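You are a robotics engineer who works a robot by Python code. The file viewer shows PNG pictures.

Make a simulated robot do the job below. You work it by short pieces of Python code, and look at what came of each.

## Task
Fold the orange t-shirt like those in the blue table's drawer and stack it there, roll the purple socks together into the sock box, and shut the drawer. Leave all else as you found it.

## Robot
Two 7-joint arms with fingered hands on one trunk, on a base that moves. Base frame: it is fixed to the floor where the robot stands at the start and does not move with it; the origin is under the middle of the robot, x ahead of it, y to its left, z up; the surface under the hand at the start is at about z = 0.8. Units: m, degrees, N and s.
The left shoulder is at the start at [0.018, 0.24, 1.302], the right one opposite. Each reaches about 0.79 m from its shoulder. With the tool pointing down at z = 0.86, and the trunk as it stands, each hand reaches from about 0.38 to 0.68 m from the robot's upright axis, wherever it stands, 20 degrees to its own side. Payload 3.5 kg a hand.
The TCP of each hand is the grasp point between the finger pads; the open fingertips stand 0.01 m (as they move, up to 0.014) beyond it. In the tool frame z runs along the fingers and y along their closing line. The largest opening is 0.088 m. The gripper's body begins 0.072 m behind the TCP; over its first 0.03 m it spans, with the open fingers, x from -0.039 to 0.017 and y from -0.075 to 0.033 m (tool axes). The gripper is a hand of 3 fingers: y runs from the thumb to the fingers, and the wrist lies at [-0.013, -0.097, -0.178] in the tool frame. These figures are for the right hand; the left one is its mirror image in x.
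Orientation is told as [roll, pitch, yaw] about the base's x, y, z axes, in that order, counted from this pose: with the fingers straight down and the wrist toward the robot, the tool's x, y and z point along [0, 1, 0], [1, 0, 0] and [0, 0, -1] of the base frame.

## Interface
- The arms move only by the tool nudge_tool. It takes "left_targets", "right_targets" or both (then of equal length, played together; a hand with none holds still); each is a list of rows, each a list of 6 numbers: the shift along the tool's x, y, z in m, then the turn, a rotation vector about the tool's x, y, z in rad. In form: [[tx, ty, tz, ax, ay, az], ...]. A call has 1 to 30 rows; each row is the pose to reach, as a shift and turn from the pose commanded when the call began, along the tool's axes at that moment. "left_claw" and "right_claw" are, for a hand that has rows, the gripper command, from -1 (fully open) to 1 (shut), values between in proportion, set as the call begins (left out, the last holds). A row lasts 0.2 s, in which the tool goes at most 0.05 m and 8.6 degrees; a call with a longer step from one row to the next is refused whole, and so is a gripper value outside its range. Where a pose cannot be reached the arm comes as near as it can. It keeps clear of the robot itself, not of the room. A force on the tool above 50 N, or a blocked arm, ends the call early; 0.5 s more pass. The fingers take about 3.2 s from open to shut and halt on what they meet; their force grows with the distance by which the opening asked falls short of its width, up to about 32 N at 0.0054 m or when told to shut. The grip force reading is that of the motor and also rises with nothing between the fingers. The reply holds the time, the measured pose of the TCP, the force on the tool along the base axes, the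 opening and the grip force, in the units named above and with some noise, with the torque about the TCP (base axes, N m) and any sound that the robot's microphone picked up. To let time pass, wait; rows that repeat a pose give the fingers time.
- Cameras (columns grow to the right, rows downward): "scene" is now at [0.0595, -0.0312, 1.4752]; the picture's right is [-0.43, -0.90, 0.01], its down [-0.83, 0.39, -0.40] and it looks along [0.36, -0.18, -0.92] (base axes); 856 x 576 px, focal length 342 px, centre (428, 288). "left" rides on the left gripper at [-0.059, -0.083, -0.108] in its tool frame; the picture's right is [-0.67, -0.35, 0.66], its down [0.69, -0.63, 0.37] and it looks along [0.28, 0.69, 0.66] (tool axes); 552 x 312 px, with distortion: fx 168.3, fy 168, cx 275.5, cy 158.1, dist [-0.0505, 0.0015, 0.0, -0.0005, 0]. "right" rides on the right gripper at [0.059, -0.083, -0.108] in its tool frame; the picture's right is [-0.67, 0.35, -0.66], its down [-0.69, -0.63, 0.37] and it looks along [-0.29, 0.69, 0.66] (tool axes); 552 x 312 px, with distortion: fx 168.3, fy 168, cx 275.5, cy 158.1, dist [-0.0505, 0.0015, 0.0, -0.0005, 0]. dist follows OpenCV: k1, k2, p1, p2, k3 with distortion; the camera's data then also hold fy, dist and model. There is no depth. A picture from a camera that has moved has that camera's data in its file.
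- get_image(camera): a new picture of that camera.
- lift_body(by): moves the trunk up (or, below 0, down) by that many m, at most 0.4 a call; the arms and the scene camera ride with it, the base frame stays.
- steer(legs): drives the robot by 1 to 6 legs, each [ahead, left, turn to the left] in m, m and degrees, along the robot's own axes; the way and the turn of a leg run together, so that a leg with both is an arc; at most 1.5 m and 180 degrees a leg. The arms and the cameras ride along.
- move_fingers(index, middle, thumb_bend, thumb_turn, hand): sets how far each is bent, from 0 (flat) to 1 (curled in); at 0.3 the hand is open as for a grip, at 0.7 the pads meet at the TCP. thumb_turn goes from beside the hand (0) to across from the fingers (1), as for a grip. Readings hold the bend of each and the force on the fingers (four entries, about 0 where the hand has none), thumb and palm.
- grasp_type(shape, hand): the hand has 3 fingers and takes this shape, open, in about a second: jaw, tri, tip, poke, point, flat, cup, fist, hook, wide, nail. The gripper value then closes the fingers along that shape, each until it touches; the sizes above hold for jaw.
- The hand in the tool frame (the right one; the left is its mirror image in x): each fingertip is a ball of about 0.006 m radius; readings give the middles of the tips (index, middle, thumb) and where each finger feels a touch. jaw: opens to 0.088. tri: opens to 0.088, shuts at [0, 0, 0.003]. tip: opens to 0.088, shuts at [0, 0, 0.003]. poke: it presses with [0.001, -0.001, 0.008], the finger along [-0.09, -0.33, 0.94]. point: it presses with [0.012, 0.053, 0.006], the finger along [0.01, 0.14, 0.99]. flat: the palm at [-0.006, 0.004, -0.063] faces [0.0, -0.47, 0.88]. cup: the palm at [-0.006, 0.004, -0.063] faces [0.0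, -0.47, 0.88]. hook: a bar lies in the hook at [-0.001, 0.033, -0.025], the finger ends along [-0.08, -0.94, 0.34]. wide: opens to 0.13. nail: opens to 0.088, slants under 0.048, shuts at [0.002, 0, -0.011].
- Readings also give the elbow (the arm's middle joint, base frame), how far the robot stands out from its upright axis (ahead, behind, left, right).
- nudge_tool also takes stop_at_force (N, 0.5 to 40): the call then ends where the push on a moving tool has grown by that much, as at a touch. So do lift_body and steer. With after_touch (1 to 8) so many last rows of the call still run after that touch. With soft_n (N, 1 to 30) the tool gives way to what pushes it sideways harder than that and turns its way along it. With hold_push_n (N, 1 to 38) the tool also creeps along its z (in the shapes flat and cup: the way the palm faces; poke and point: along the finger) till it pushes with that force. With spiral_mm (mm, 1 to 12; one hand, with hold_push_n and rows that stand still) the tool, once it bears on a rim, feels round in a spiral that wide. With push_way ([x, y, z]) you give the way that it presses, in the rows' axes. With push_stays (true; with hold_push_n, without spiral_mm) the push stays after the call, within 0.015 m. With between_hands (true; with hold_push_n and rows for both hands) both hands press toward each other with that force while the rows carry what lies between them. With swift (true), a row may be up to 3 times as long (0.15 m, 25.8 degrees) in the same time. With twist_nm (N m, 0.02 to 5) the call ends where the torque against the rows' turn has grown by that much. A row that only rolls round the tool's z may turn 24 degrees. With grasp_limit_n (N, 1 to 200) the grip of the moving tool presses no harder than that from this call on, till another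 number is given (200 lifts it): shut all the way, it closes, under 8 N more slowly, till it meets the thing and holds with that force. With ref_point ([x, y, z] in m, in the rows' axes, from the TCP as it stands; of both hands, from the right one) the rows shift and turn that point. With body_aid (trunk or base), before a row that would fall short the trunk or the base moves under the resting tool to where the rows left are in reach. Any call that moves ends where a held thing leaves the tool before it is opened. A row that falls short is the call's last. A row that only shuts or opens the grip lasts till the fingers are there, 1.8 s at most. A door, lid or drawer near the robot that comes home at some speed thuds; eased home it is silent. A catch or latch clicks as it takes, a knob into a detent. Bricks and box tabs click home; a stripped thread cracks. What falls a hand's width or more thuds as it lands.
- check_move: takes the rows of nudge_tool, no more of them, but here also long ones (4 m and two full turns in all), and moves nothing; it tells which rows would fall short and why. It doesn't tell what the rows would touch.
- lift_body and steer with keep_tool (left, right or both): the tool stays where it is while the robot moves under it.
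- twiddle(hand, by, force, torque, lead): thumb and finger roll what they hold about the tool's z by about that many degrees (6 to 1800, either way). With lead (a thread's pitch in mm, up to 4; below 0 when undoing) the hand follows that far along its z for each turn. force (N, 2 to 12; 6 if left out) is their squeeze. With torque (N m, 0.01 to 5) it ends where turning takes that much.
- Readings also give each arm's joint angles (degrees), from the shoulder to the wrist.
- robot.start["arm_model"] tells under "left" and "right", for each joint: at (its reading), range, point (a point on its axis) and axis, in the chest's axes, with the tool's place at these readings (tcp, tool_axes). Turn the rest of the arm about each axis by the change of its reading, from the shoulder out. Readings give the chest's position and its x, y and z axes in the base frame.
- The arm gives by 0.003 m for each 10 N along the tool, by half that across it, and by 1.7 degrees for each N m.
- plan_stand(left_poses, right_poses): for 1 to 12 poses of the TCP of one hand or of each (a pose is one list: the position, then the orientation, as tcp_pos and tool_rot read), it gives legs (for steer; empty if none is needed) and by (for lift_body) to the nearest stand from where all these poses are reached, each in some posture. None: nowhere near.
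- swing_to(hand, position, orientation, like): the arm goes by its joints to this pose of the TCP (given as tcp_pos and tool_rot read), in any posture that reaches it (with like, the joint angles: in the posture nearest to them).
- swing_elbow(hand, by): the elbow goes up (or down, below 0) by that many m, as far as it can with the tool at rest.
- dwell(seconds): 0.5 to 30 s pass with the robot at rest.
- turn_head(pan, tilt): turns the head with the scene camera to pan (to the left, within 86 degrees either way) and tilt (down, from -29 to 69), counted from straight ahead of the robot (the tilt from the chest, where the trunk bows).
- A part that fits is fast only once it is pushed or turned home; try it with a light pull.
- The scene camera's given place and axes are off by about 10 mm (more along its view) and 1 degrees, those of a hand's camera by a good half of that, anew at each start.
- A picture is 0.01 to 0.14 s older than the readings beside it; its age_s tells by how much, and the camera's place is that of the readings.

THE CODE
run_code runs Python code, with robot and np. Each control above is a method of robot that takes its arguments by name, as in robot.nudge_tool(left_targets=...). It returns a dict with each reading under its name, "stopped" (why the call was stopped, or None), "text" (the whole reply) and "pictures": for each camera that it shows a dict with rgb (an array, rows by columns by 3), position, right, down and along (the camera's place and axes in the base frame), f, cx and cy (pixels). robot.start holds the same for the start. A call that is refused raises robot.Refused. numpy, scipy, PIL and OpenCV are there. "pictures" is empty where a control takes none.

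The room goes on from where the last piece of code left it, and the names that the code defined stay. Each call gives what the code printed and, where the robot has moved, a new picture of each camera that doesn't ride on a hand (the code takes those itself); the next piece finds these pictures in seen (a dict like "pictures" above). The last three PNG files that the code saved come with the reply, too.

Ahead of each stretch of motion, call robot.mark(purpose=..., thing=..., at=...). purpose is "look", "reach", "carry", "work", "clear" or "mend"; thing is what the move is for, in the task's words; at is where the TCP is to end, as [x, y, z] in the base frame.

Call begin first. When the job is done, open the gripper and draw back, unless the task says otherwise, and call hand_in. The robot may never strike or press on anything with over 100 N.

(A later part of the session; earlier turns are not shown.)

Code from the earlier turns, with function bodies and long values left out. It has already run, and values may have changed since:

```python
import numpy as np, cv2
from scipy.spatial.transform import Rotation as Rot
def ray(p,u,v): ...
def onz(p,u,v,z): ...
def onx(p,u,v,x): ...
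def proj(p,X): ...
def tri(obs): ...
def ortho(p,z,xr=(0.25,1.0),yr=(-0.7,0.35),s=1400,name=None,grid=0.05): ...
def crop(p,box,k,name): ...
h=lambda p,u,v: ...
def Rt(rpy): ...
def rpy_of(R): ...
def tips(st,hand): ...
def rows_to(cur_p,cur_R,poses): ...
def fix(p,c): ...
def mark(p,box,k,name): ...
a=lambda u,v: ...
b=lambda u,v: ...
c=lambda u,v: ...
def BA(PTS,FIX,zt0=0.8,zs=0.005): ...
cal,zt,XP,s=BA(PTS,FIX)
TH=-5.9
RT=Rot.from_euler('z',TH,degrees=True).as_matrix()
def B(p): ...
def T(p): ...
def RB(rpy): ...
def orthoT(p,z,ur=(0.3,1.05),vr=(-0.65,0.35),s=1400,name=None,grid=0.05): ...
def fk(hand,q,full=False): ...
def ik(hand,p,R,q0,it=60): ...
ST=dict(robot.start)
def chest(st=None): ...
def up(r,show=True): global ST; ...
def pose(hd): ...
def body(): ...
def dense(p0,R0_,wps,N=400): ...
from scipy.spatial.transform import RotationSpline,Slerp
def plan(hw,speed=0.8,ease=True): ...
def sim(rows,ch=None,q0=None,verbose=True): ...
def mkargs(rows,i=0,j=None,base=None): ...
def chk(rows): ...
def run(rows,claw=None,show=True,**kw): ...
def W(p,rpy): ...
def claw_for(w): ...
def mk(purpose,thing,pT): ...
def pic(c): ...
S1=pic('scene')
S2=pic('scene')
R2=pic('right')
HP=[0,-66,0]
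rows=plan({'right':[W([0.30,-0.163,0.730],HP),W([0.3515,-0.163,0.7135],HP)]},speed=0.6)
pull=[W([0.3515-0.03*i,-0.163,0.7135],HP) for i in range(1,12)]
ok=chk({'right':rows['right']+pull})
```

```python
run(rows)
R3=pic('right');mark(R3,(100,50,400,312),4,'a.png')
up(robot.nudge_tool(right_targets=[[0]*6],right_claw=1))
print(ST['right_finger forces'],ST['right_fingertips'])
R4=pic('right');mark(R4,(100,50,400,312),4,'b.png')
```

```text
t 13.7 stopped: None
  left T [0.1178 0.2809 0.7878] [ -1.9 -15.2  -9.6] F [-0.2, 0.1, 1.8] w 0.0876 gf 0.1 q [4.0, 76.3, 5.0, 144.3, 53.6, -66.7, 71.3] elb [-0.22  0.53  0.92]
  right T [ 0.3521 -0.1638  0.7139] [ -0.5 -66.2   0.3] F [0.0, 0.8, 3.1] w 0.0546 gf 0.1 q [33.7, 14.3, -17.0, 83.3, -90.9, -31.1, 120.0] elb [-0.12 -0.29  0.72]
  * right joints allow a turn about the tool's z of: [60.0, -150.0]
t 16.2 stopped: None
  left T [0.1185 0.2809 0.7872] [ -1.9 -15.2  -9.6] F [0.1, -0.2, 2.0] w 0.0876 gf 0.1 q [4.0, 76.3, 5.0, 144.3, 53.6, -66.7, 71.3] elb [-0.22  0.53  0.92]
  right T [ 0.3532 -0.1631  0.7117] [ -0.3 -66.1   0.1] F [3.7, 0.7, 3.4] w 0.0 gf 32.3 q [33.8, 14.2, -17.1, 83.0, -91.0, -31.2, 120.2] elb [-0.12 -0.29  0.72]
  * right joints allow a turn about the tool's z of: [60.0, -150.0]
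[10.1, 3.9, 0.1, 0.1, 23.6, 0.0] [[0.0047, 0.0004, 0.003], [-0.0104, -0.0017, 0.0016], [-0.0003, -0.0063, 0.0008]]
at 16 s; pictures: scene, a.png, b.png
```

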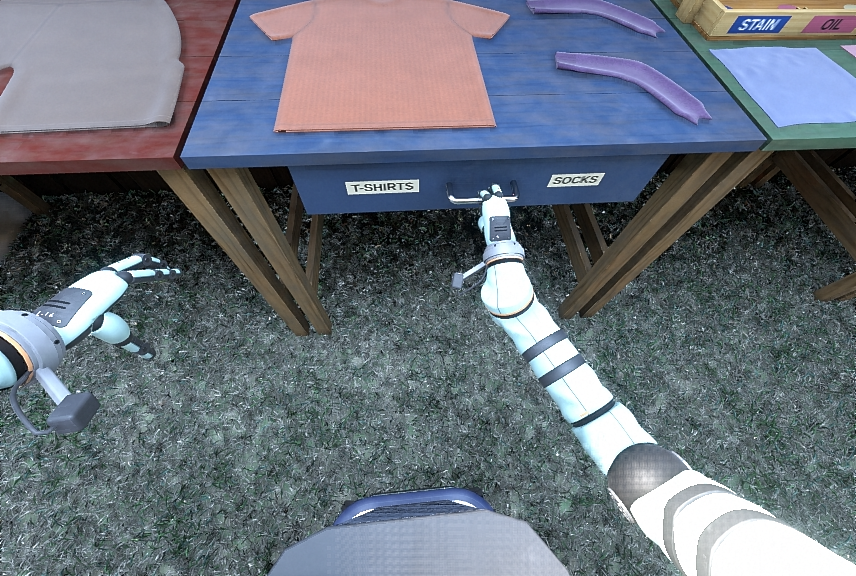

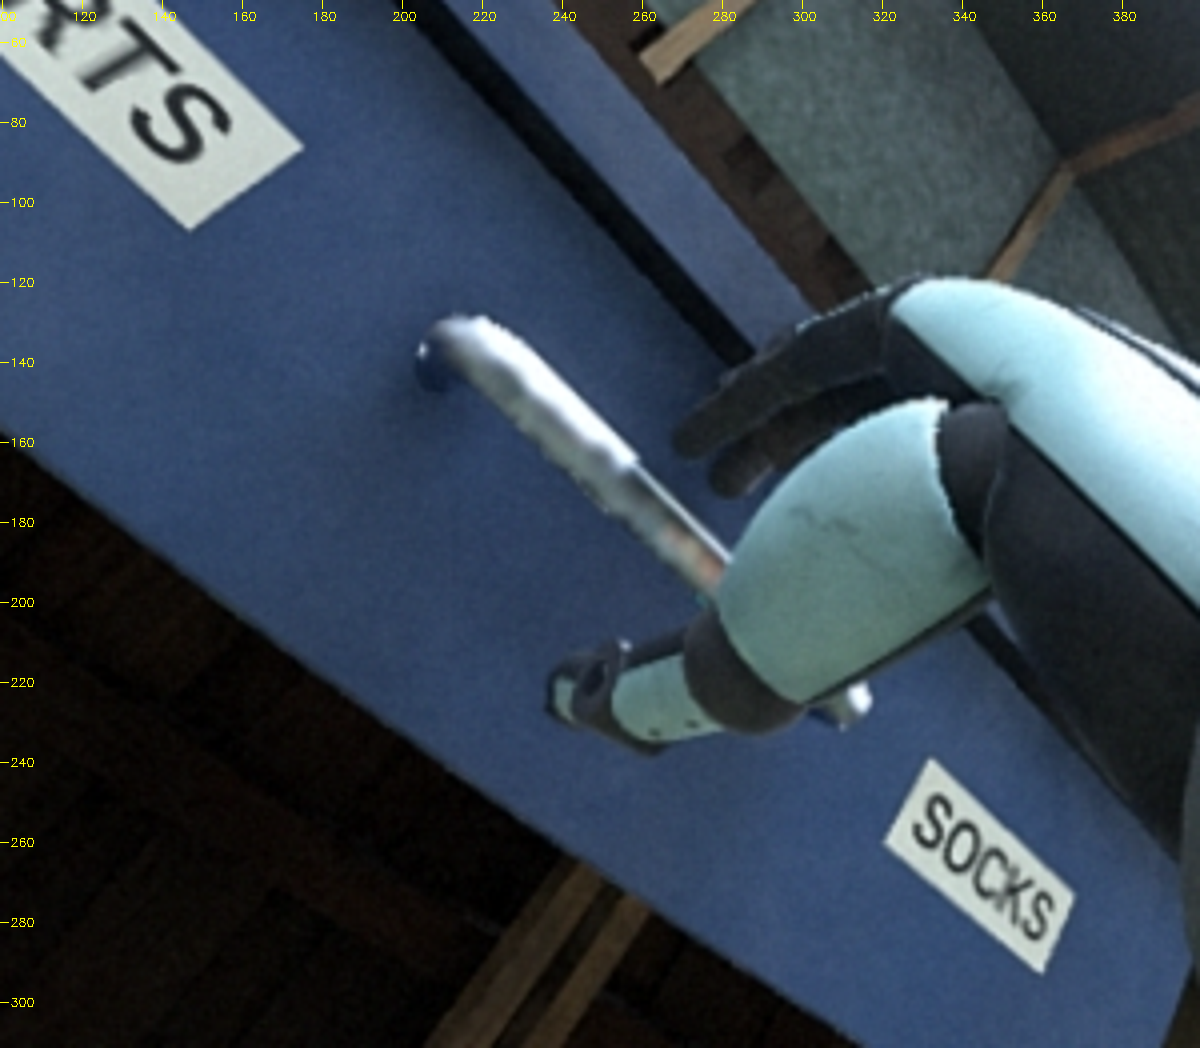

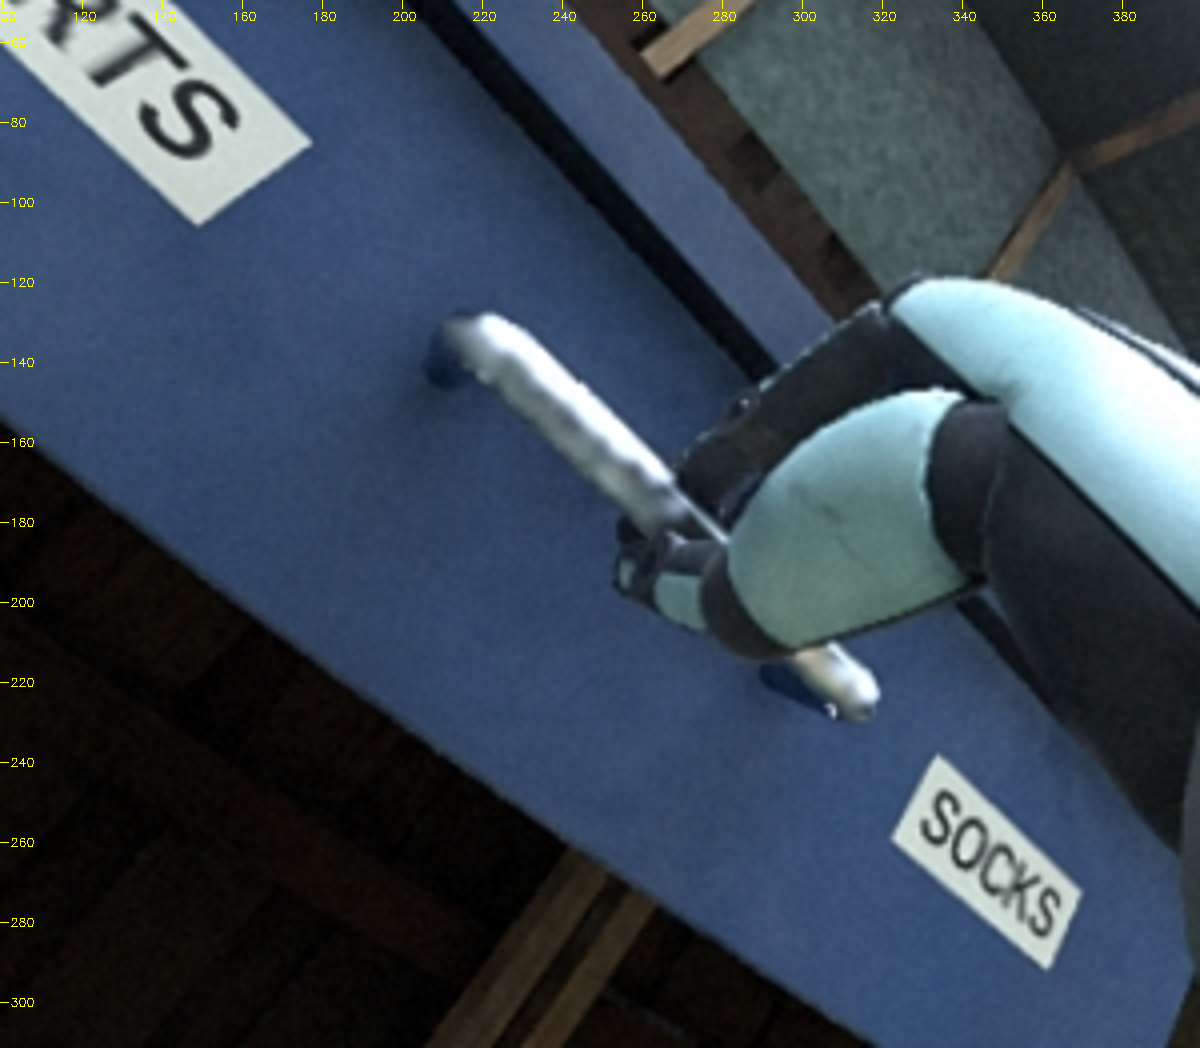

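```python
mk('work','drawer',[0.10,-0.163,0.712])
p0,Rr=pose('right');t0=T(p0)
rows=plan({'right':[(B(t0+[-0.25,0,0]),Rr)]},speed=0.4)
run(rows,soft_n=10)
S5=pic('scene');mark(S5,(200,100,756,420),3,'a.png')
```

```text
t 19.5 stopped: None
  left T [0.1184 0.281  0.7871] [ -1.9 -15.1  -9.6] F [0.2, 0.1, 2.0] w 0.0876 gf 0.1 q [4.1, 76.3, 4.9, 144.2, 53.6, -66.7, 71.3] elb [-0.22  0.53  0.92]
  right T [ 0.1033 -0.1627  0.7111] [ -0.2 -66.6   0.1] F [4.9, 3.7, -4.4] w 0.0 gf 32.3 q [-7.0, 20.0, -30.2, 121.6, -100.5, -42.6, 122.0] elb [-0.34 -0.33  0.73]
  * right joints allow a turn about the tool's z of: [50.0, -40.0]
at 20 s; pictures: scene, a.png
```

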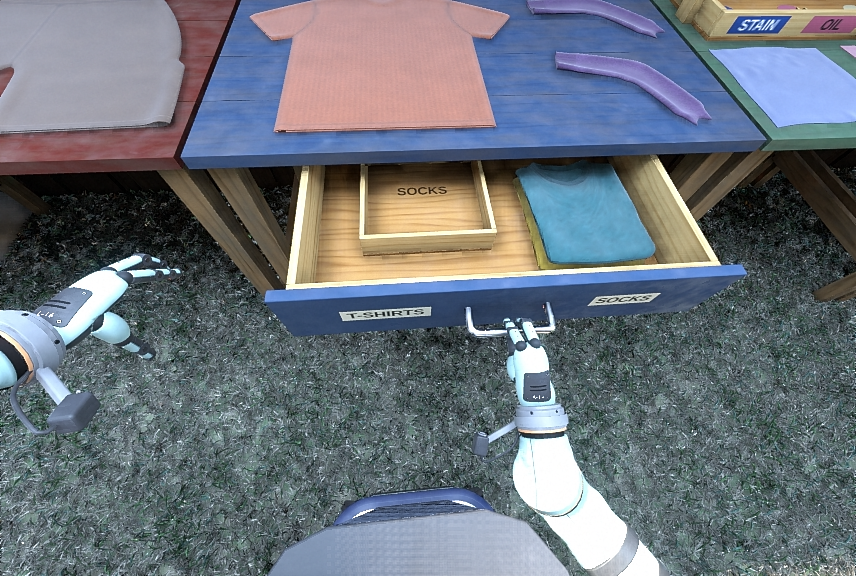

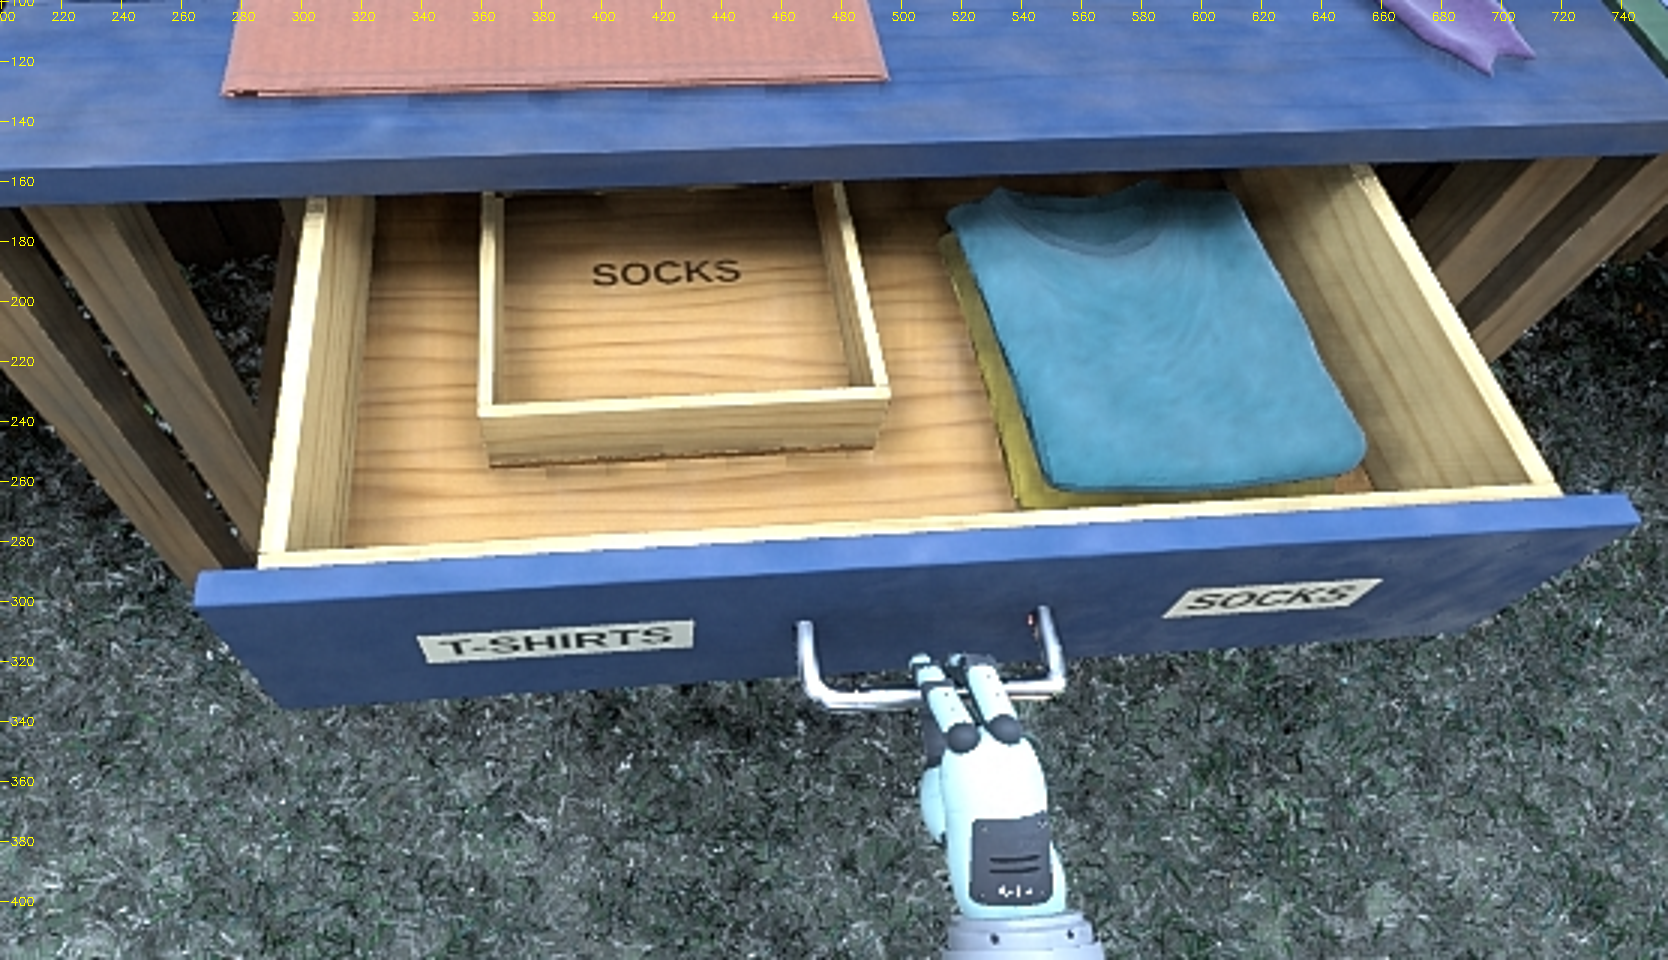

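```python
ims=[pic('scene') for _ in range(6)]
S5=dict(ims[0]);S5['rgb']=np.mean([i['rgb'] for i in ims],0).astype(np.uint8)
L5=pic('left')
mark(S5,(495,145,695,285),8,'a.png');mark(L5,(0,0,552,312),3,'b.png')
def onu(p,u,v,U):
    o,d=ray(p,u,v);o=T(o);d=d@RT;return o+d*(U-o[0])/d[0]
def onv(p,u,v,V):
    o,d=ray(p,u,v);o=T(o);d=d@RT;return o+d*(V-o[1])/d[1]
f=lambda u,v:(200+u/3-.5,100+v/3-.5)
print('cam',T(S5['position']))
for n,q in dict(ftl=(196,606),ftr=(1640,522),fbl=(287,709),fbr=(1463,630),rootL=(805,624),rootR=(1044,610)).items(): print(n,onu(S5,*f(*q),0.383-0.25))
for z in (0.65,0.66,0.67):
    print(z,[T(onz(S5,*f(*q),z)) for q in ((346,548),(374,200),(1375,490),(1225,175),(490,466),(876,447))])
for z in (0.76,0.77):
    print(z,[T(onz(S5,*f(*q),z)) for q in ((282,552),(326,198),(1533,484),(1350,168))])
```

```text
cam [-0.0847 -0.0141  1.1706]
ftl [0.133  0.1699 0.767 ]
ftr [ 0.133 -0.506  0.762]
fbl [0.133  0.1688 0.6438]
fbr [ 0.133  -0.5036  0.6416]
rootL [ 0.133  -0.1057  0.7084]
rootR [ 0.133  -0.2297  0.7065]
0.65 [array([0.2283, 0.143 , 0.65  ]), array([0.5175, 0.1446, 0.65  ]), array([ 0.2266, -0.4845,  0.65  ]), array([ 0.5106, -0.4877,  0.65  ]), array([0.2806, 0.0604, 0.65  ]), array([ 0.2792, -0.1791,  0.65  ])]
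0.66 [array([0.2223, 0.14  , 0.66  ]), array([0.5059, 0.1416, 0.66  ]), array([ 0.2207, -0.4754,  0.66  ]), array([ 0.4992, -0.4786,  0.66  ]), array([0.2736, 0.0589, 0.66  ]), array([ 0.2722, -0.176 ,  0.66  ])]
0.67 [array([0.2162, 0.1369, 0.67  ]), array([0.4943, 0.1385, 0.67  ]), array([ 0.2147, -0.4664,  0.67  ]), array([ 0.4877, -0.4695,  0.67  ]), array([0.2666, 0.0575, 0.67  ]), array([ 0.2652, -0.1728,  0.67  ])]
0.76 [array([0.162 , 0.1385, 0.76  ]), array([0.3933, 0.138 , 0.76  ]), array([ 0.159 , -0.4662,  0.76  ]), array([ 0.3868, -0.4665,  0.76  ])]
0.77 [array([0.156 , 0.1348, 0.77  ]), array([0.3816, 0.1343, 0.77  ]), array([ 0.153 , -0.4552,  0.77  ]), array([ 0.3753, -0.4555,  0.77  ])]
at 20 s; pictures: a.png, b.png
```

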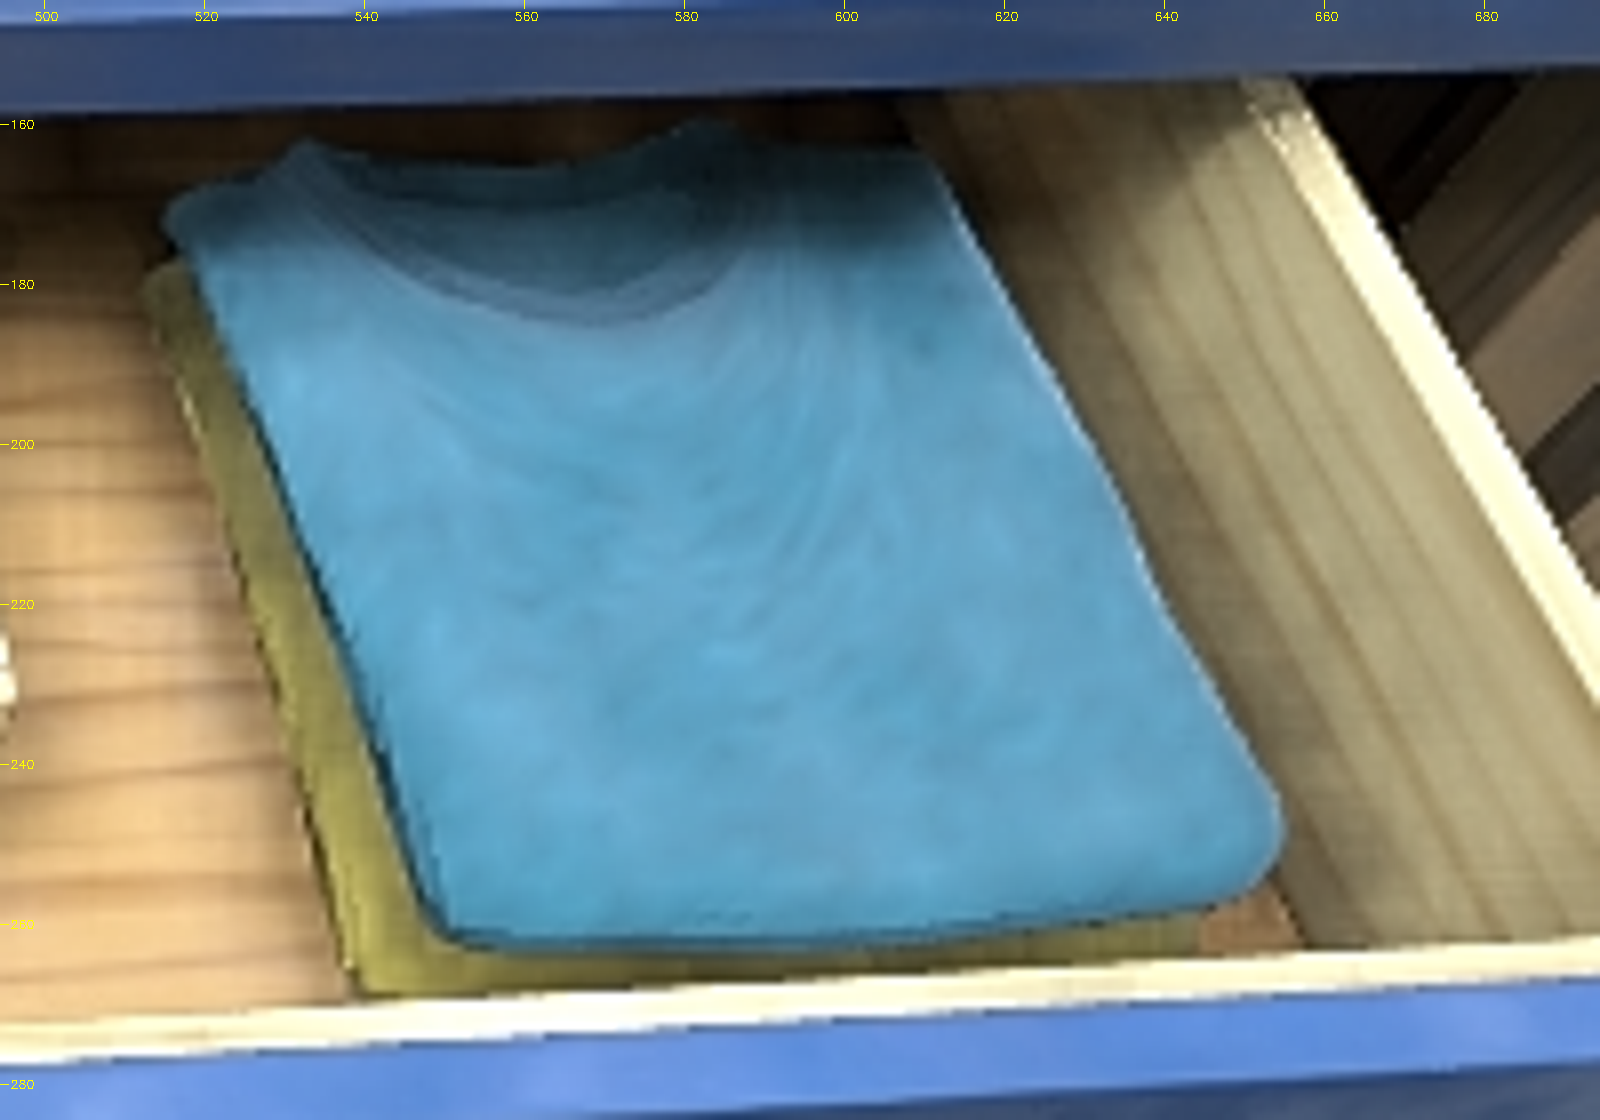

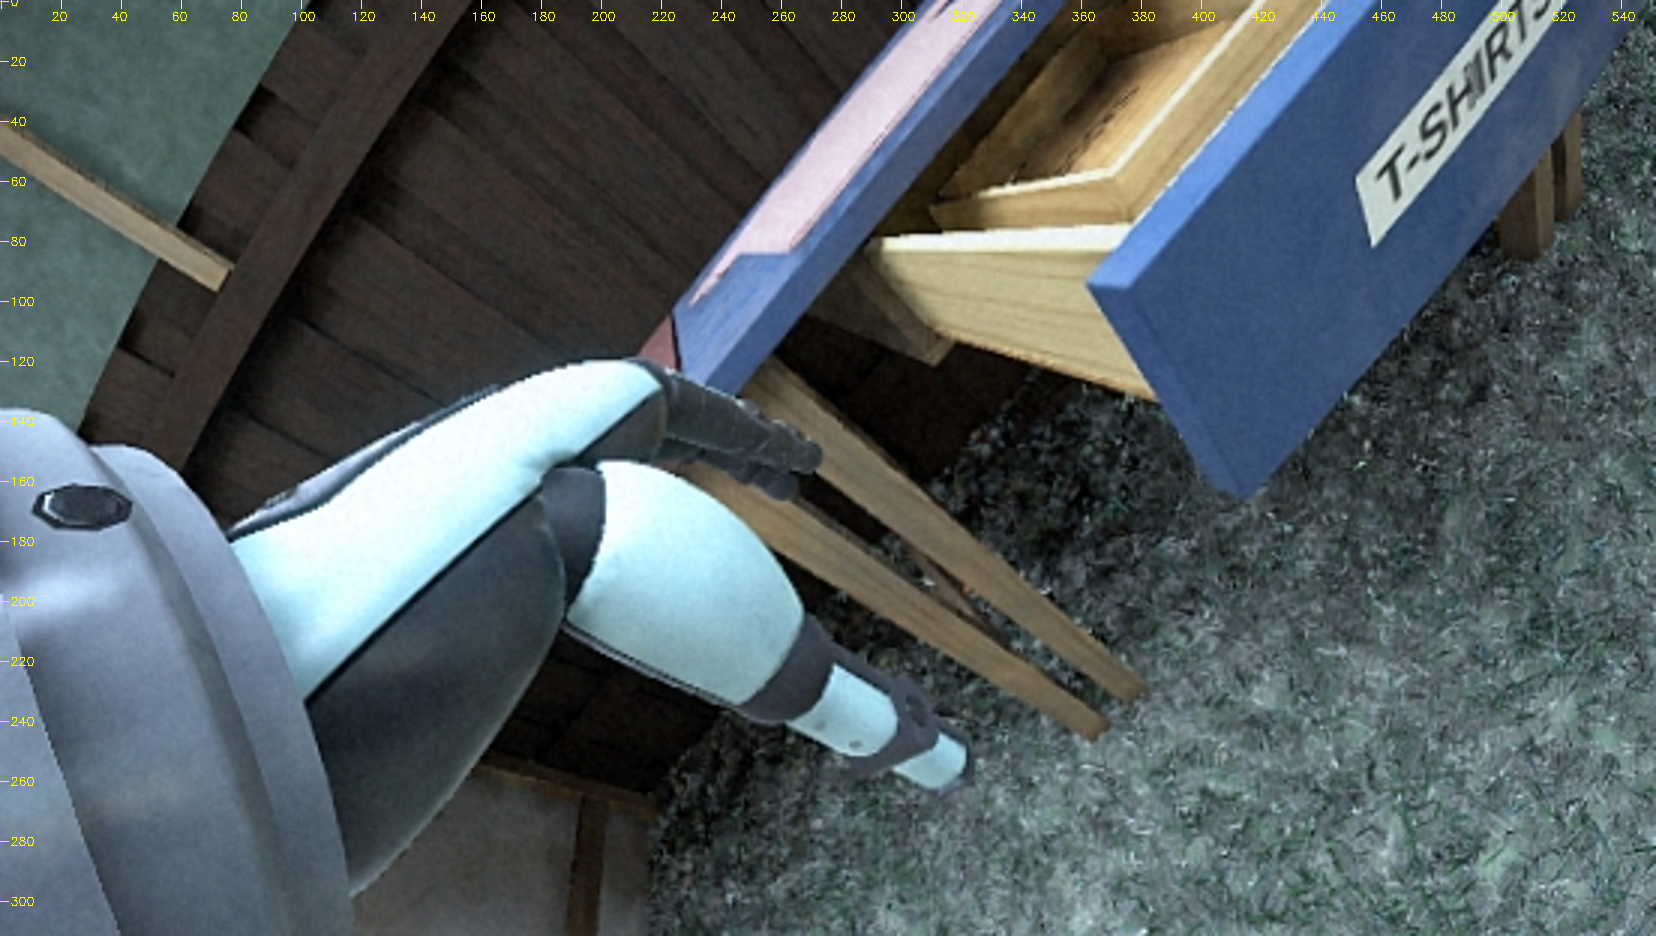

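```python
f=lambda u,v:(495+u/8-.5,145+v/8-.5)
for z in (0.68,0.695,0.71):
    print(z,{n:T(onz(S5,*f(*q),z))[:2].round(3) for n,q in dict(nl=(435,940),nr=(1320,880),fl=(165,200),fr=(925,150),cl=(305,140),cr=(705,118),ml=(290,530),mr=(1125,510)).items()})
for z in (0.668,0.675):
    print(z,{n:T(onz(S5,*f(*q),z))[:2].round(3) for n,q in dict(nl=(350,990),nr=(1200,950),fl=(142,290)).items()})
orthoT(S5,0.695,(0.1,0.6),(-0.55,0.2),2000,'a.png')
print(tri([(S5,200+478/3-.5,100+416/3-.5),(L5,1113/3-.5,178/3-.5)]), T(tri([(S5,200+478/3-.5,100+416/3-.5),(L5,1113/3-.5,178/3-.5)])[0]))
print(T(tri([(S5,200+196/3-.5,100+606/3-.5),(L5,1117/3-.5,290/3-.5)])[0]))
print('box back',T(onz(L5,930/3-.5,207/3-.5,0.71)),T(onz(L5,1108/3-.5,62/3-.5,0.668)))
```

```text
0.68 {'nl': array([ 0.223, -0.265]), 'nr': array([ 0.226, -0.468]), 'fl': array([ 0.452, -0.253]), 'fr': array([ 0.46, -0.46]), 'cl': array([ 0.472, -0.295]), 'cr': array([ 0.475, -0.404]), 'ml': array([ 0.34, -0.26]), 'mr': array([ 0.334, -0.465])}
0.695 {'nl': array([ 0.214, -0.257]), 'nr': array([ 0.216, -0.454]), 'fl': array([ 0.436, -0.246]), 'fr': array([ 0.443, -0.446]), 'cl': array([ 0.455, -0.287]), 'cr': array([ 0.458, -0.392]), 'ml': array([ 0.327, -0.253]), 'mr': array([ 0.322, -0.451])}
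0.71 {'nl': array([ 0.204, -0.249]), 'nr': array([ 0.207, -0.44 ]), 'fl': array([ 0.419, -0.239]), 'fr': array([ 0.426, -0.432]), 'cl': array([ 0.438, -0.278]), 'cr': array([ 0.441, -0.381]), 'ml': array([ 0.314, -0.245]), 'mr': array([ 0.309, -0.438])}
0.668 {'nl': array([ 0.219, -0.249]), 'nr': array([ 0.217, -0.443]), 'fl': array([ 0.433, -0.246])}
0.675 {'nl': array([ 0.215, -0.245]), 'nr': array([ 0.212, -0.437]), 'fl': array([ 0.426, -0.243])}
(array([0.266 , 0.0326, 0.7237]), [0.0004, 0.0004]) [0.2616 0.0563 0.7237]
[0.1319 0.1687 0.7713]
box back [0.5236 0.037  0.71  ] [ 0.5206 -0.1986  0.668 ]
at 20 s; pictures: a.png
```

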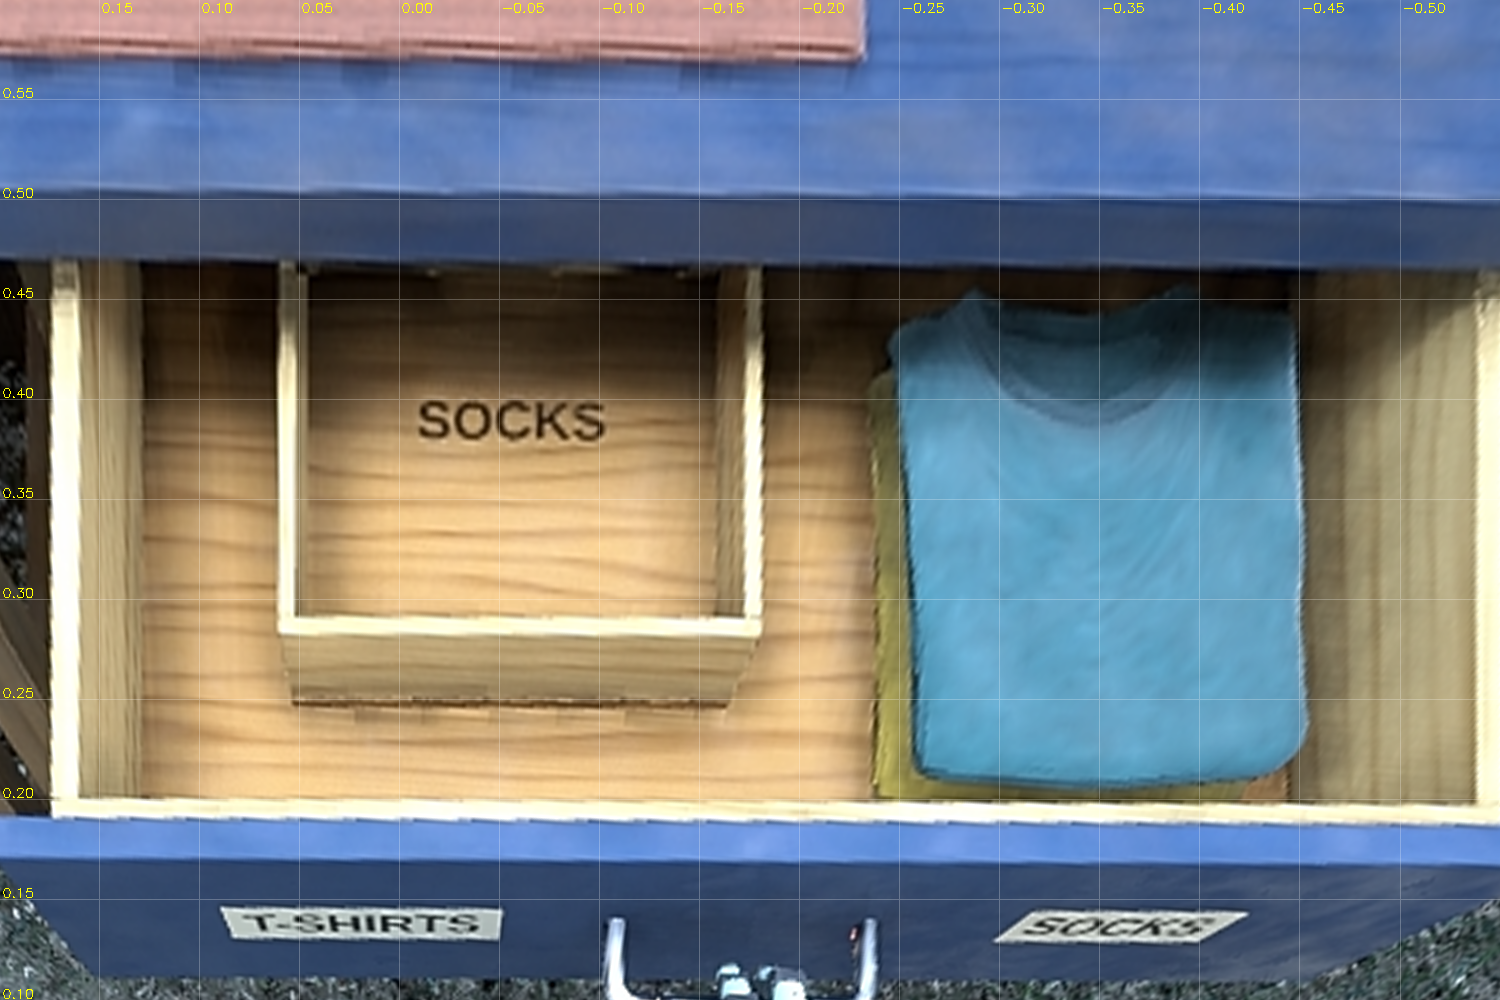

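```python
def PS(lp=None,rp=None):
    kw={}
    g=lambda L:[[float(x) for x in list(B(p))+list(rpy_of(RB(r)))] for p,r in L]
    if lp: kw['left_poses']=g(lp)
    if rp: kw['right_poses']=g(rp)
    r=robot.plan_stand(**kw);return r['text'].replace('\n',' ')
for u in (0.45,0.5,0.55,0.6,0.65,0.7,0.75,0.8,0.9):
    print(u,PS([([u,0.15,0.81],[0,0,0])],[([u,-0.3,0.81],[0,0,0])]))
# knee outline as seen now
for z in (0.4,0.5,0.6,0.7): print(z,T(onz(S5,420,511,z))-T([ST['robot x, y, heading'][0],ST['robot x, y, heading'][1],0]))
print('base front',T(onz(S5,420,488,0.2)))
```

```text
0.45 legs: [[0.15, 0.0, 0.0]] by: 0.0
0.5 legs: [[0.225, 0.0, 0.0]] by: 0.0
0.55 legs: [[0.225, 0.0, 0.0]] by: 0.0
0.6 legs: [[0.225, -0.075, 0.0]] by: 0.0
0.65 legs: None by: None
0.7 legs: None by: None
0.75 legs: None by: None
0.8 legs: None by: None
0.9 legs: None by: None
0.4 [ 0.2014 -0.0135  0.4   ]
0.5 [ 0.2085 -0.0133  0.5   ]
0.6 [ 0.2156 -0.0131  0.6   ]
0.7 [ 0.2227 -0.013   0.7   ]
base front [-0.1064 -0.0194  0.2   ]
at 20 s; pictures: scene
```

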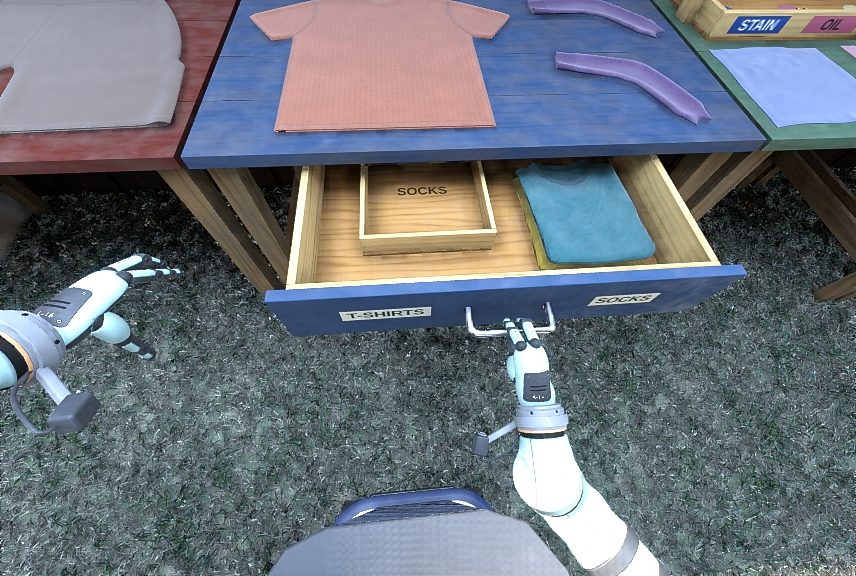

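```python
mk('work','drawer',[0.353,-0.163,0.712])
p0,Rr=pose('right');t0=T(p0)
run(plan({'right':[(B([0.340,t0[1],0.712]),Rr)]},speed=0.5),soft_n=10)
p0,Rr=pose('right');t0=T(p0)
run({'right':[(B(t0+[0.005*i,0,0]),Rr) for i in range(1,8)]},stop_at_force=9)
S6=pic('scene');mark(S6,(260,120,700,240),3,'a.png')
print(ST['right_fingertips'])
```

```text
t 22.1 stopped: None
  left T [0.1186 0.2808 0.7871] [ -1.9 -15.1  -9.6] F [0.5, -0.4, 1.4] w 0.0876 gf 0.1 q [3.9, 76.3, 5.1, 144.4, 53.6, -66.7, 71.3] elb [-0.22  0.53  0.92]
  right T [ 0.339  -0.1636  0.711 ] [ -0.1 -67.3  -0.1] F [0.3, 3.6, -2.8] w 0.0 gf 32.1 q [31.6, 15.1, -18.6, 85.4, -92.1, -33.5, 122.5] elb [-0.13 -0.29  0.71]
  * right joints allow a turn about the tool's z of: [50.0, -40.0]
t 23.8 stopped: stopped in row 6 (right hand): the force on the tool changed by as much as was asked; the commanded pose now lies on the row's line, as far along as the tool got
  left T [0.1185 0.2808 0.7872] [ -1.9 -15.2  -9.6] F [1.1, -0.2, 1.2] w 0.0876 gf 0.0 q [3.8, 76.3, 5.1, 144.4, 53.6, -66.7, 71.3] elb [-0.22  0.53  0.92]
  right T [ 0.3596 -0.1639  0.71  ] [ -0.2 -67.3  -0.1] F [1.6, 3.1, -1.5] w 0.0 gf 31.8 q [35.4, 15.4, -18.9, 80.3, -93.0, -34.2, 125.8] elb [-0.11 -0.29  0.72]
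  * right joints allow a turn about the tool's z of: [60.0, -280.0]
  * heard: thud
  * stopped in row 6 (right hand): the force on the tool changed by as much as was asked; the commanded pose now lies on the row's line, as far along as the tool got
[[0.005, -0.0003, 0.0029], [-0.0084, -0.0066, -0.0019], [0.0007, -0.0043, 0.0015]]
at 24 s; pictures: scene, a.png
```

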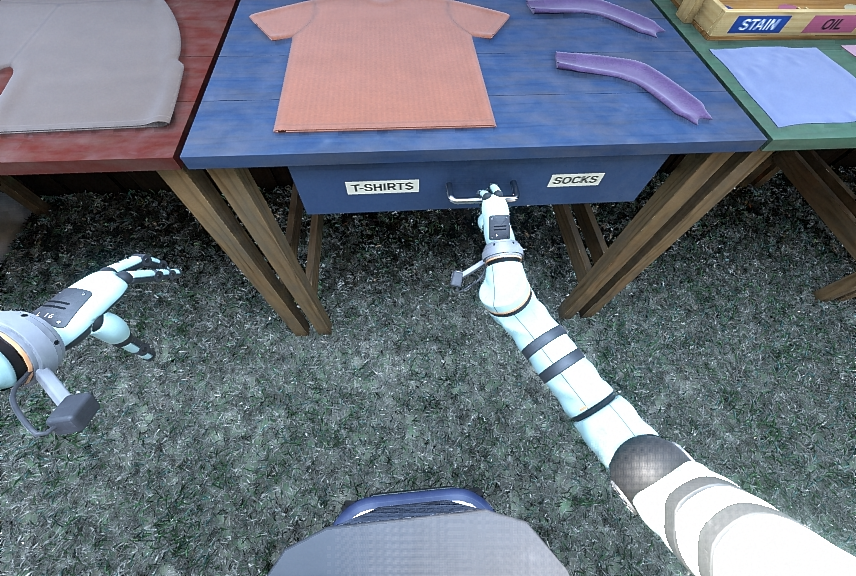

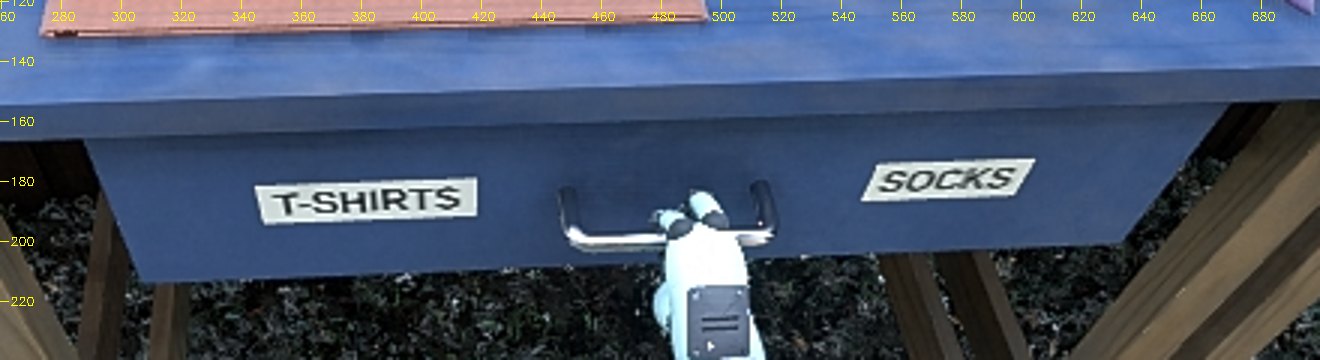

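```python
def robT():
    x,y,hh=ST['robot x, y, heading'];return T([x,y,0])[:2],hh-TH
print(robT())
def Rx(a): return Rot.from_euler('x',a,degrees=True).as_matrix()
def Ry(a): return Rot.from_euler('y',a,degrees=True).as_matrix()
def Rz(a): return Rot.from_euler('z',a,degrees=True).as_matrix()
def WT(p,R): return (B(p),RT@R)
def shifted(w,stand):
    (u,v),hh=robT();d=RT@np.array([u-stand[0],v-stand[1],0]);return [(p+d,R) for p,R in w]
def chkw(hw):
    t=robot.check_move(**mkargs(hw))['text'];return ' | '.join(l[:230] for l in t.split('\n') if 'fingertips' not in l)
def arc(u,v0,vf,z0,z1,hh,R_a,rolls,n=6):
    out=[]
    for i in range(n+1):
        s=i/n;a_=np.pi*s
        out.append(WT([u,vf+(v0-vf)*np.cos(a_),z0+(z1-z0)*s+hh*np.sin(a_)],Rx(rolls[0]+(rolls[1]-rolls[0])*s)@R_a))
    return out
for u0 in (0.0,0.05,0.10):
  for yaw,rolls in ((0,(0,-60)),(-45,(0,-50)),(-90,(0,-35)),(-135,(0,-45)),(-179,(0,-60))):
    w=arc(0.47,-0.17,-0.097,0.812,0.825,0.06,Rt([0,0,yaw]),rolls)
    w=[WT([0.47,0.1,0.92],Rt([0,0,yaw*0.6]))]+w
    print(u0,'L',yaw,chkw({'left':shifted(w,(u0,0))}))
  for yaw,lean in ((0,0),(30,0),(58,0),(58,20),(90,25)):
    Ra=Rt([0,0,yaw]);Ra=Rot.from_rotvec(Ra[:,1]*np.radians(lean)).as_matrix()@Ra
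    if Ra[0,2]<-1e-3: Ra=Rot.from_rotvec(Ra[:,1]*np.radians(-2*lean)).as_matrix()@Ra
    w=arc(0.80,-0.23,-0.097,0.812,0.825,0.10,Ra,(0,0))
    w=[WT([0.68,-0.2,0.8],Rt([0,-50,0]))]+w
    print(u0,'R',yaw,lean,chkw({'right':shifted(w,(u0,0))}))
```

```text
(array([-0.3407, -0.002 ]), 0.3000000000000007)
0.0 L 0 left hand would fall short: row 1, 2, 3, 4 (row 1: joint 4 at its end (1 is at the shoulder); short by 0.223 m and 18.0 degrees; another posture of the arm reaches the last pose; with body_aid the robot looks for a place from whic
0.0 L -45 left hand would fall short: row 1, 2 (row 1: joint 4 at its end (1 is at the shoulder); short by 0.221 m and 22.0 degrees; another posture of the arm reaches the last pose; with body_aid the robot looks for a place from which the 
0.0 L -90 every row is in reach
0.0 L -135 every row is in reach
0.0 L -179 left hand would fall short: row 2, 3 (row 2: the arm would meet the robot's body; short by 0.022 m and 5.0 degrees; another posture of the arm reaches the last pose; with body_aid the robot looks for a place from which the rows ar
0.0 R 0 0 right hand would fall short: row 6, 7, 8 (row 6: the arm is stretched; short by 0.046 m and 0.0 degrees; no clear posture reaches the last pose from here; it does with the base 0.1 m ahead and 0.0 to the left; with body_aid the ro
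0.0 R 30 0 right hand would fall short: row 5, 6, 7, 8 (row 5: the arm is stretched; short by 0.057 m and 0.0 degrees; no clear posture reaches the last pose from here; it does with the base 0.1 m ahead and 0.0 to the left; with body_aid the
0.0 R 58 0 right hand would fall short: row 2, 3, 4, 5, 6, 7, 8 (row 2: the arm is stretched; short by 0.015 m and 9.0 degrees; no clear posture reaches the last pose from here; it does with the base 0.2 m ahead and 0.0 to the left; with bod
0.0 R 58 20 right hand would fall short: row 6, 7, 8 (row 6: the arm is stretched; short by 0.012 m and 0.0 degrees; the last pose is in reach with the trunk moved by -0.05 m; with body_aid the robot looks for a place from which the rows are 
0.0 R 90 25 right hand would fall short: row 2, 3, 4, 5, 6, 7, 8 (row 2: the arm is stretched; short by 0.008 m and 6.0 degrees; no clear posture reaches the last pose from here; it does with the base 0.1 m ahead and 0.0 to the left; with bod
0.05 L 0 left hand would fall short: row 1, 2, 3, 4, 5, 6, 7, 8 (row 1: joint 1, 4 at its end (1 is at the shoulder); short by 0.184 m and 15.0 degrees; another posture of the arm reaches the last pose; with body_aid the robot looks for a 
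0.05 L -45 left hand would fall short: row 2, 3, 4, 5, 6, 7, 8 (row 2: joint 2 at its end (1 is at the shoulder); short by 0.251 m and 16.0 degrees; another posture of the arm reaches the last pose; with body_aid the robot looks for a place 
0.05 L -90 left hand would fall short: row 1, 2, 3, 4, 5, 6, 7, 8 (row 1: joint 4 at its end (1 is at the shoulder); short by 0.221 m and 45.0 degrees; another posture of the arm reaches the last pose; with body_aid the robot looks for a pla
0.05 L -135 every row is in reach
0.05 L -179 every row is in reach
0.05 R 0 0 every row is in reach
0.05 R 30 0 every row is in reach
0.05 R 58 0 right hand would fall short: row 7, 8 (row 7: the arm is stretched; short by 0.04 m and 0.0 degrees; the last pose is in reach with the trunk moved by -0.05 m; with body_aid the robot looks for a place from which the rows are in r
0.05 R 58 20 every row is in reach
0.05 R 90 25 every row is in reach
0.1 L 0 left hand would fall short: row 1, 2, 3, 4, 5, 6, 7, 8 (row 1: joint 1, 4 at its end (1 is at the shoulder); short by 0.214 m and 16.0 degrees; the last pose is in reach with the trunk moved by 0.05 m; with body_aid the robot look
0.1 L -45 left hand would fall short: row 1, 2, 3, 4, 5, 6, 7, 8 (row 1: joint 1, 4 at its end (1 is at the shoulder); short by 0.204 m and 19.0 degrees; another posture of the arm reaches the last pose; with body_aid the robot looks for a 
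0.1 L -90 left hand would fall short: row 1, 2, 3, 4, 5, 6, 7, 8 (row 1: joint 1, 4 at its end (1 is at the shoulder); short by 0.184 m and 35.0 degrees; another posture of the arm reaches the last pose; with body_aid the robot looks for a 
0.1 L -135 left hand would fall short: row 2, 3, 4, 5, 6, 7, 8 (row 2: joint 2 at its end (1 is at the shoulder); short by 0.221 m and 42.0 degrees; another posture of the arm reaches the last pose; with body_aid the robot looks for a place 
0.1 L -179 left hand would fall short: row 2, 3, 4, 5, 6, 7, 8 (row 2: joint 2 at its end (1 is at the shoulder); short by 0.249 m and 62.0 degrees; another posture of the arm reaches the last pose; with body_aid the robot looks for a place 
0.1 R 0 0 every row is in reach
0.1 R 30 0 every row is in reach
0.1 R 58 0 every row is in reach
0.1 R 58 20 every row is in reach
0.1 R 90 25 every row is in reach
at 24 s; pictures: scene
```

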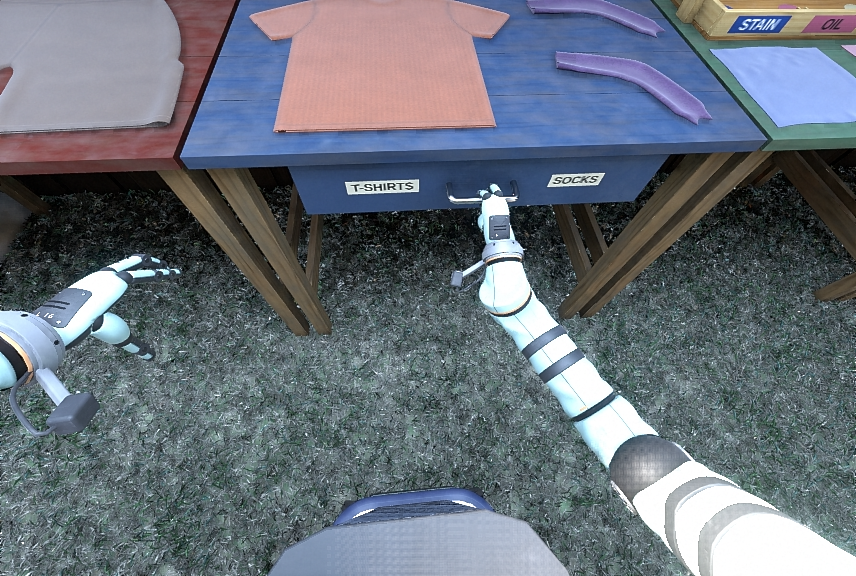

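```python
def arc2(u,v0,vf,z0,z1,hh,Ra,Rb,n=6):
    sl=Slerp([0,1],Rot.from_matrix([Ra,Rb]));out=[]
    for i in range(n+1):
        s=i/n;a_=np.pi*s
        out.append(WT([u,vf+(v0-vf)*np.cos(a_),z0+(z1-z0)*s+hh*np.sin(a_)],sl(s).as_matrix()))
    return out
for st_ in ((0.0,0),(0.02,0),(0.04,0),(0.02,-0.06),(0.04,-0.06)):
  for yaw in (0,-20,-40,-90):
    Ra=Rt([0,0,yaw])
    wl=[WT([0.56,0.15,0.85],Rt([0,-10,yaw*0.5])),WT([0.50,-0.1,0.87],Ra)]+arc2(0.462,-0.171,-0.097,0.812,0.825,0.06,Ra,Rx(-45)@Ra)
    Ra=Rt([0,0,10])
    wr=[WT([0.68,-0.2,0.8],Rt([0,-50,0])),WT([0.76,-0.25,0.87],Ra)]+arc2(0.787,-0.248,-0.097,0.812,0.825,0.11,Ra,Rt([0,-25,10]))
    print(st_,yaw,chkw({'left':shifted(wl,st_),'right':shifted(wr,st_)}))
```

```text
(0.0, 0) 0 every row is in reach
(0.0, 0) -20 every row is in reach
(0.0, 0) -40 every row is in reach
(0.0, 0) -90 every row is in reach
(0.02, 0) 0 every row is in reach
(0.02, 0) -20 every row is in reach
(0.02, 0) -40 every row is in reach
(0.02, 0) -90 every row is in reach
(0.04, 0) 0 left hand would fall short: row 1 (row 1: joint 4 at its end (1 is at the shoulder); short by 0.149 m and 11.0 degrees; another posture of the arm reaches the last pose; with body_aid the robot looks for a place from which the row
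(0.04, 0) -20 every row is in reach
(0.04, 0) -40 every row is in reach
(0.04, 0) -90 every row is in reach
(0.02, -0.06) 0 every row is in reach
(0.02, -0.06) -20 every row is in reach
(0.02, -0.06) -40 every row is in reach
(0.02, -0.06) -90 every row is in reach
(0.04, -0.06) 0 left hand would fall short: row 8, 9 (row 8: joint 4 at its end (1 is at the shoulder); short by 0.03 m and 7.0 degrees; another posture of the arm reaches the last pose; with body_aid the robot looks for a place from which the ro
(0.04, -0.06) -20 left hand would fall short: row 8, 9 (row 8: the arm would meet the robot's body; short by 0.031 m and 7.0 degrees; another posture of the arm reaches the last pose; with body_aid the robot looks for a place from which the rows ar
(0.04, -0.06) -40 every row is in reach
(0.04, -0.06) -90 every row is in reach
at 24 s; pictures: scene
```

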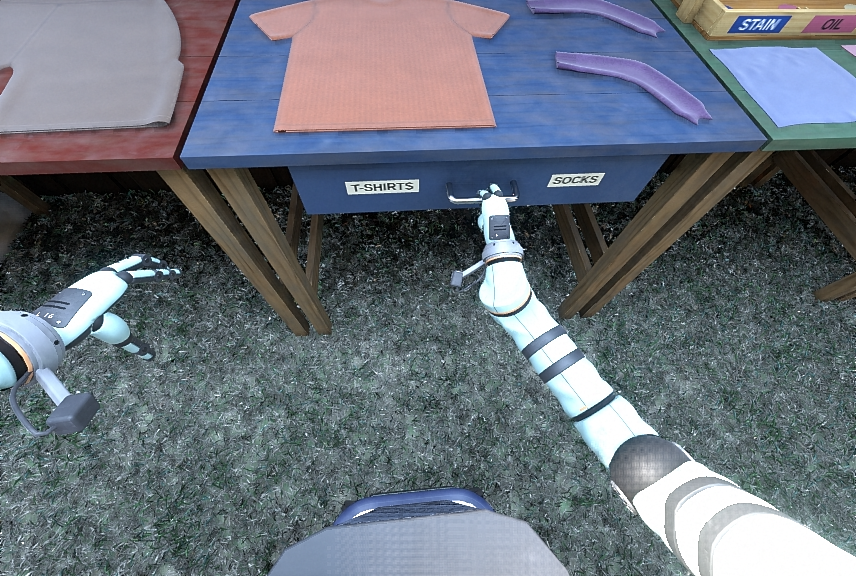

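```python
STAND=(0.02,0.0)
mk('clear','drawer handle',[0.29,-0.17,0.735])
up(robot.nudge_tool(right_targets=[[0,0,-0.003,0,0,0]],right_claw=claw_for(0.044)),False)
print(ST['right_grip_width'])
pl,Rl=pose('left')
wl=[(pl+RT@[0.02,-0.02,0.015],Rl)]+shifted([W([0.55,0.15,0.86],[0,-10,-10]),W([0.52,0.0,0.885],[0,0,-5]),W([0.462,-0.171,0.88],[0,0,0])],STAND)
wr=[W([0.295,-0.168,0.735],[0,-64,0]),W([0.28,-0.21,0.83],[0,-35,3]),W([0.34,-0.24,0.885],[0,-12,7])]+shifted([W([0.787,-0.248,0.88],[0,0,10])],STAND)
rows=plan({'left':wl,'right':wr});sim(rows)
if chk(rows) and ST['right_grip_width']>0.03:
    mk('reach','orange t-shirt',[0.787,-0.248,0.812])
    run(rows,claw={'left':claw_for(0.044)});body()
```

```text
0.0
left worst [0.01  1.559 0.   ] q [ 112.    5.  -64.   93.  107. -142.  156.] elbow [0.07 0.11 1.01]
right worst [0.    0.042 2.   ] q [  84.   35.   -9.   58.   66. -100.   33.] elbow [ 0.08 -0.32  0.93]
check 16 rows: every row is in reach
at 25 s; pictures: scene
```

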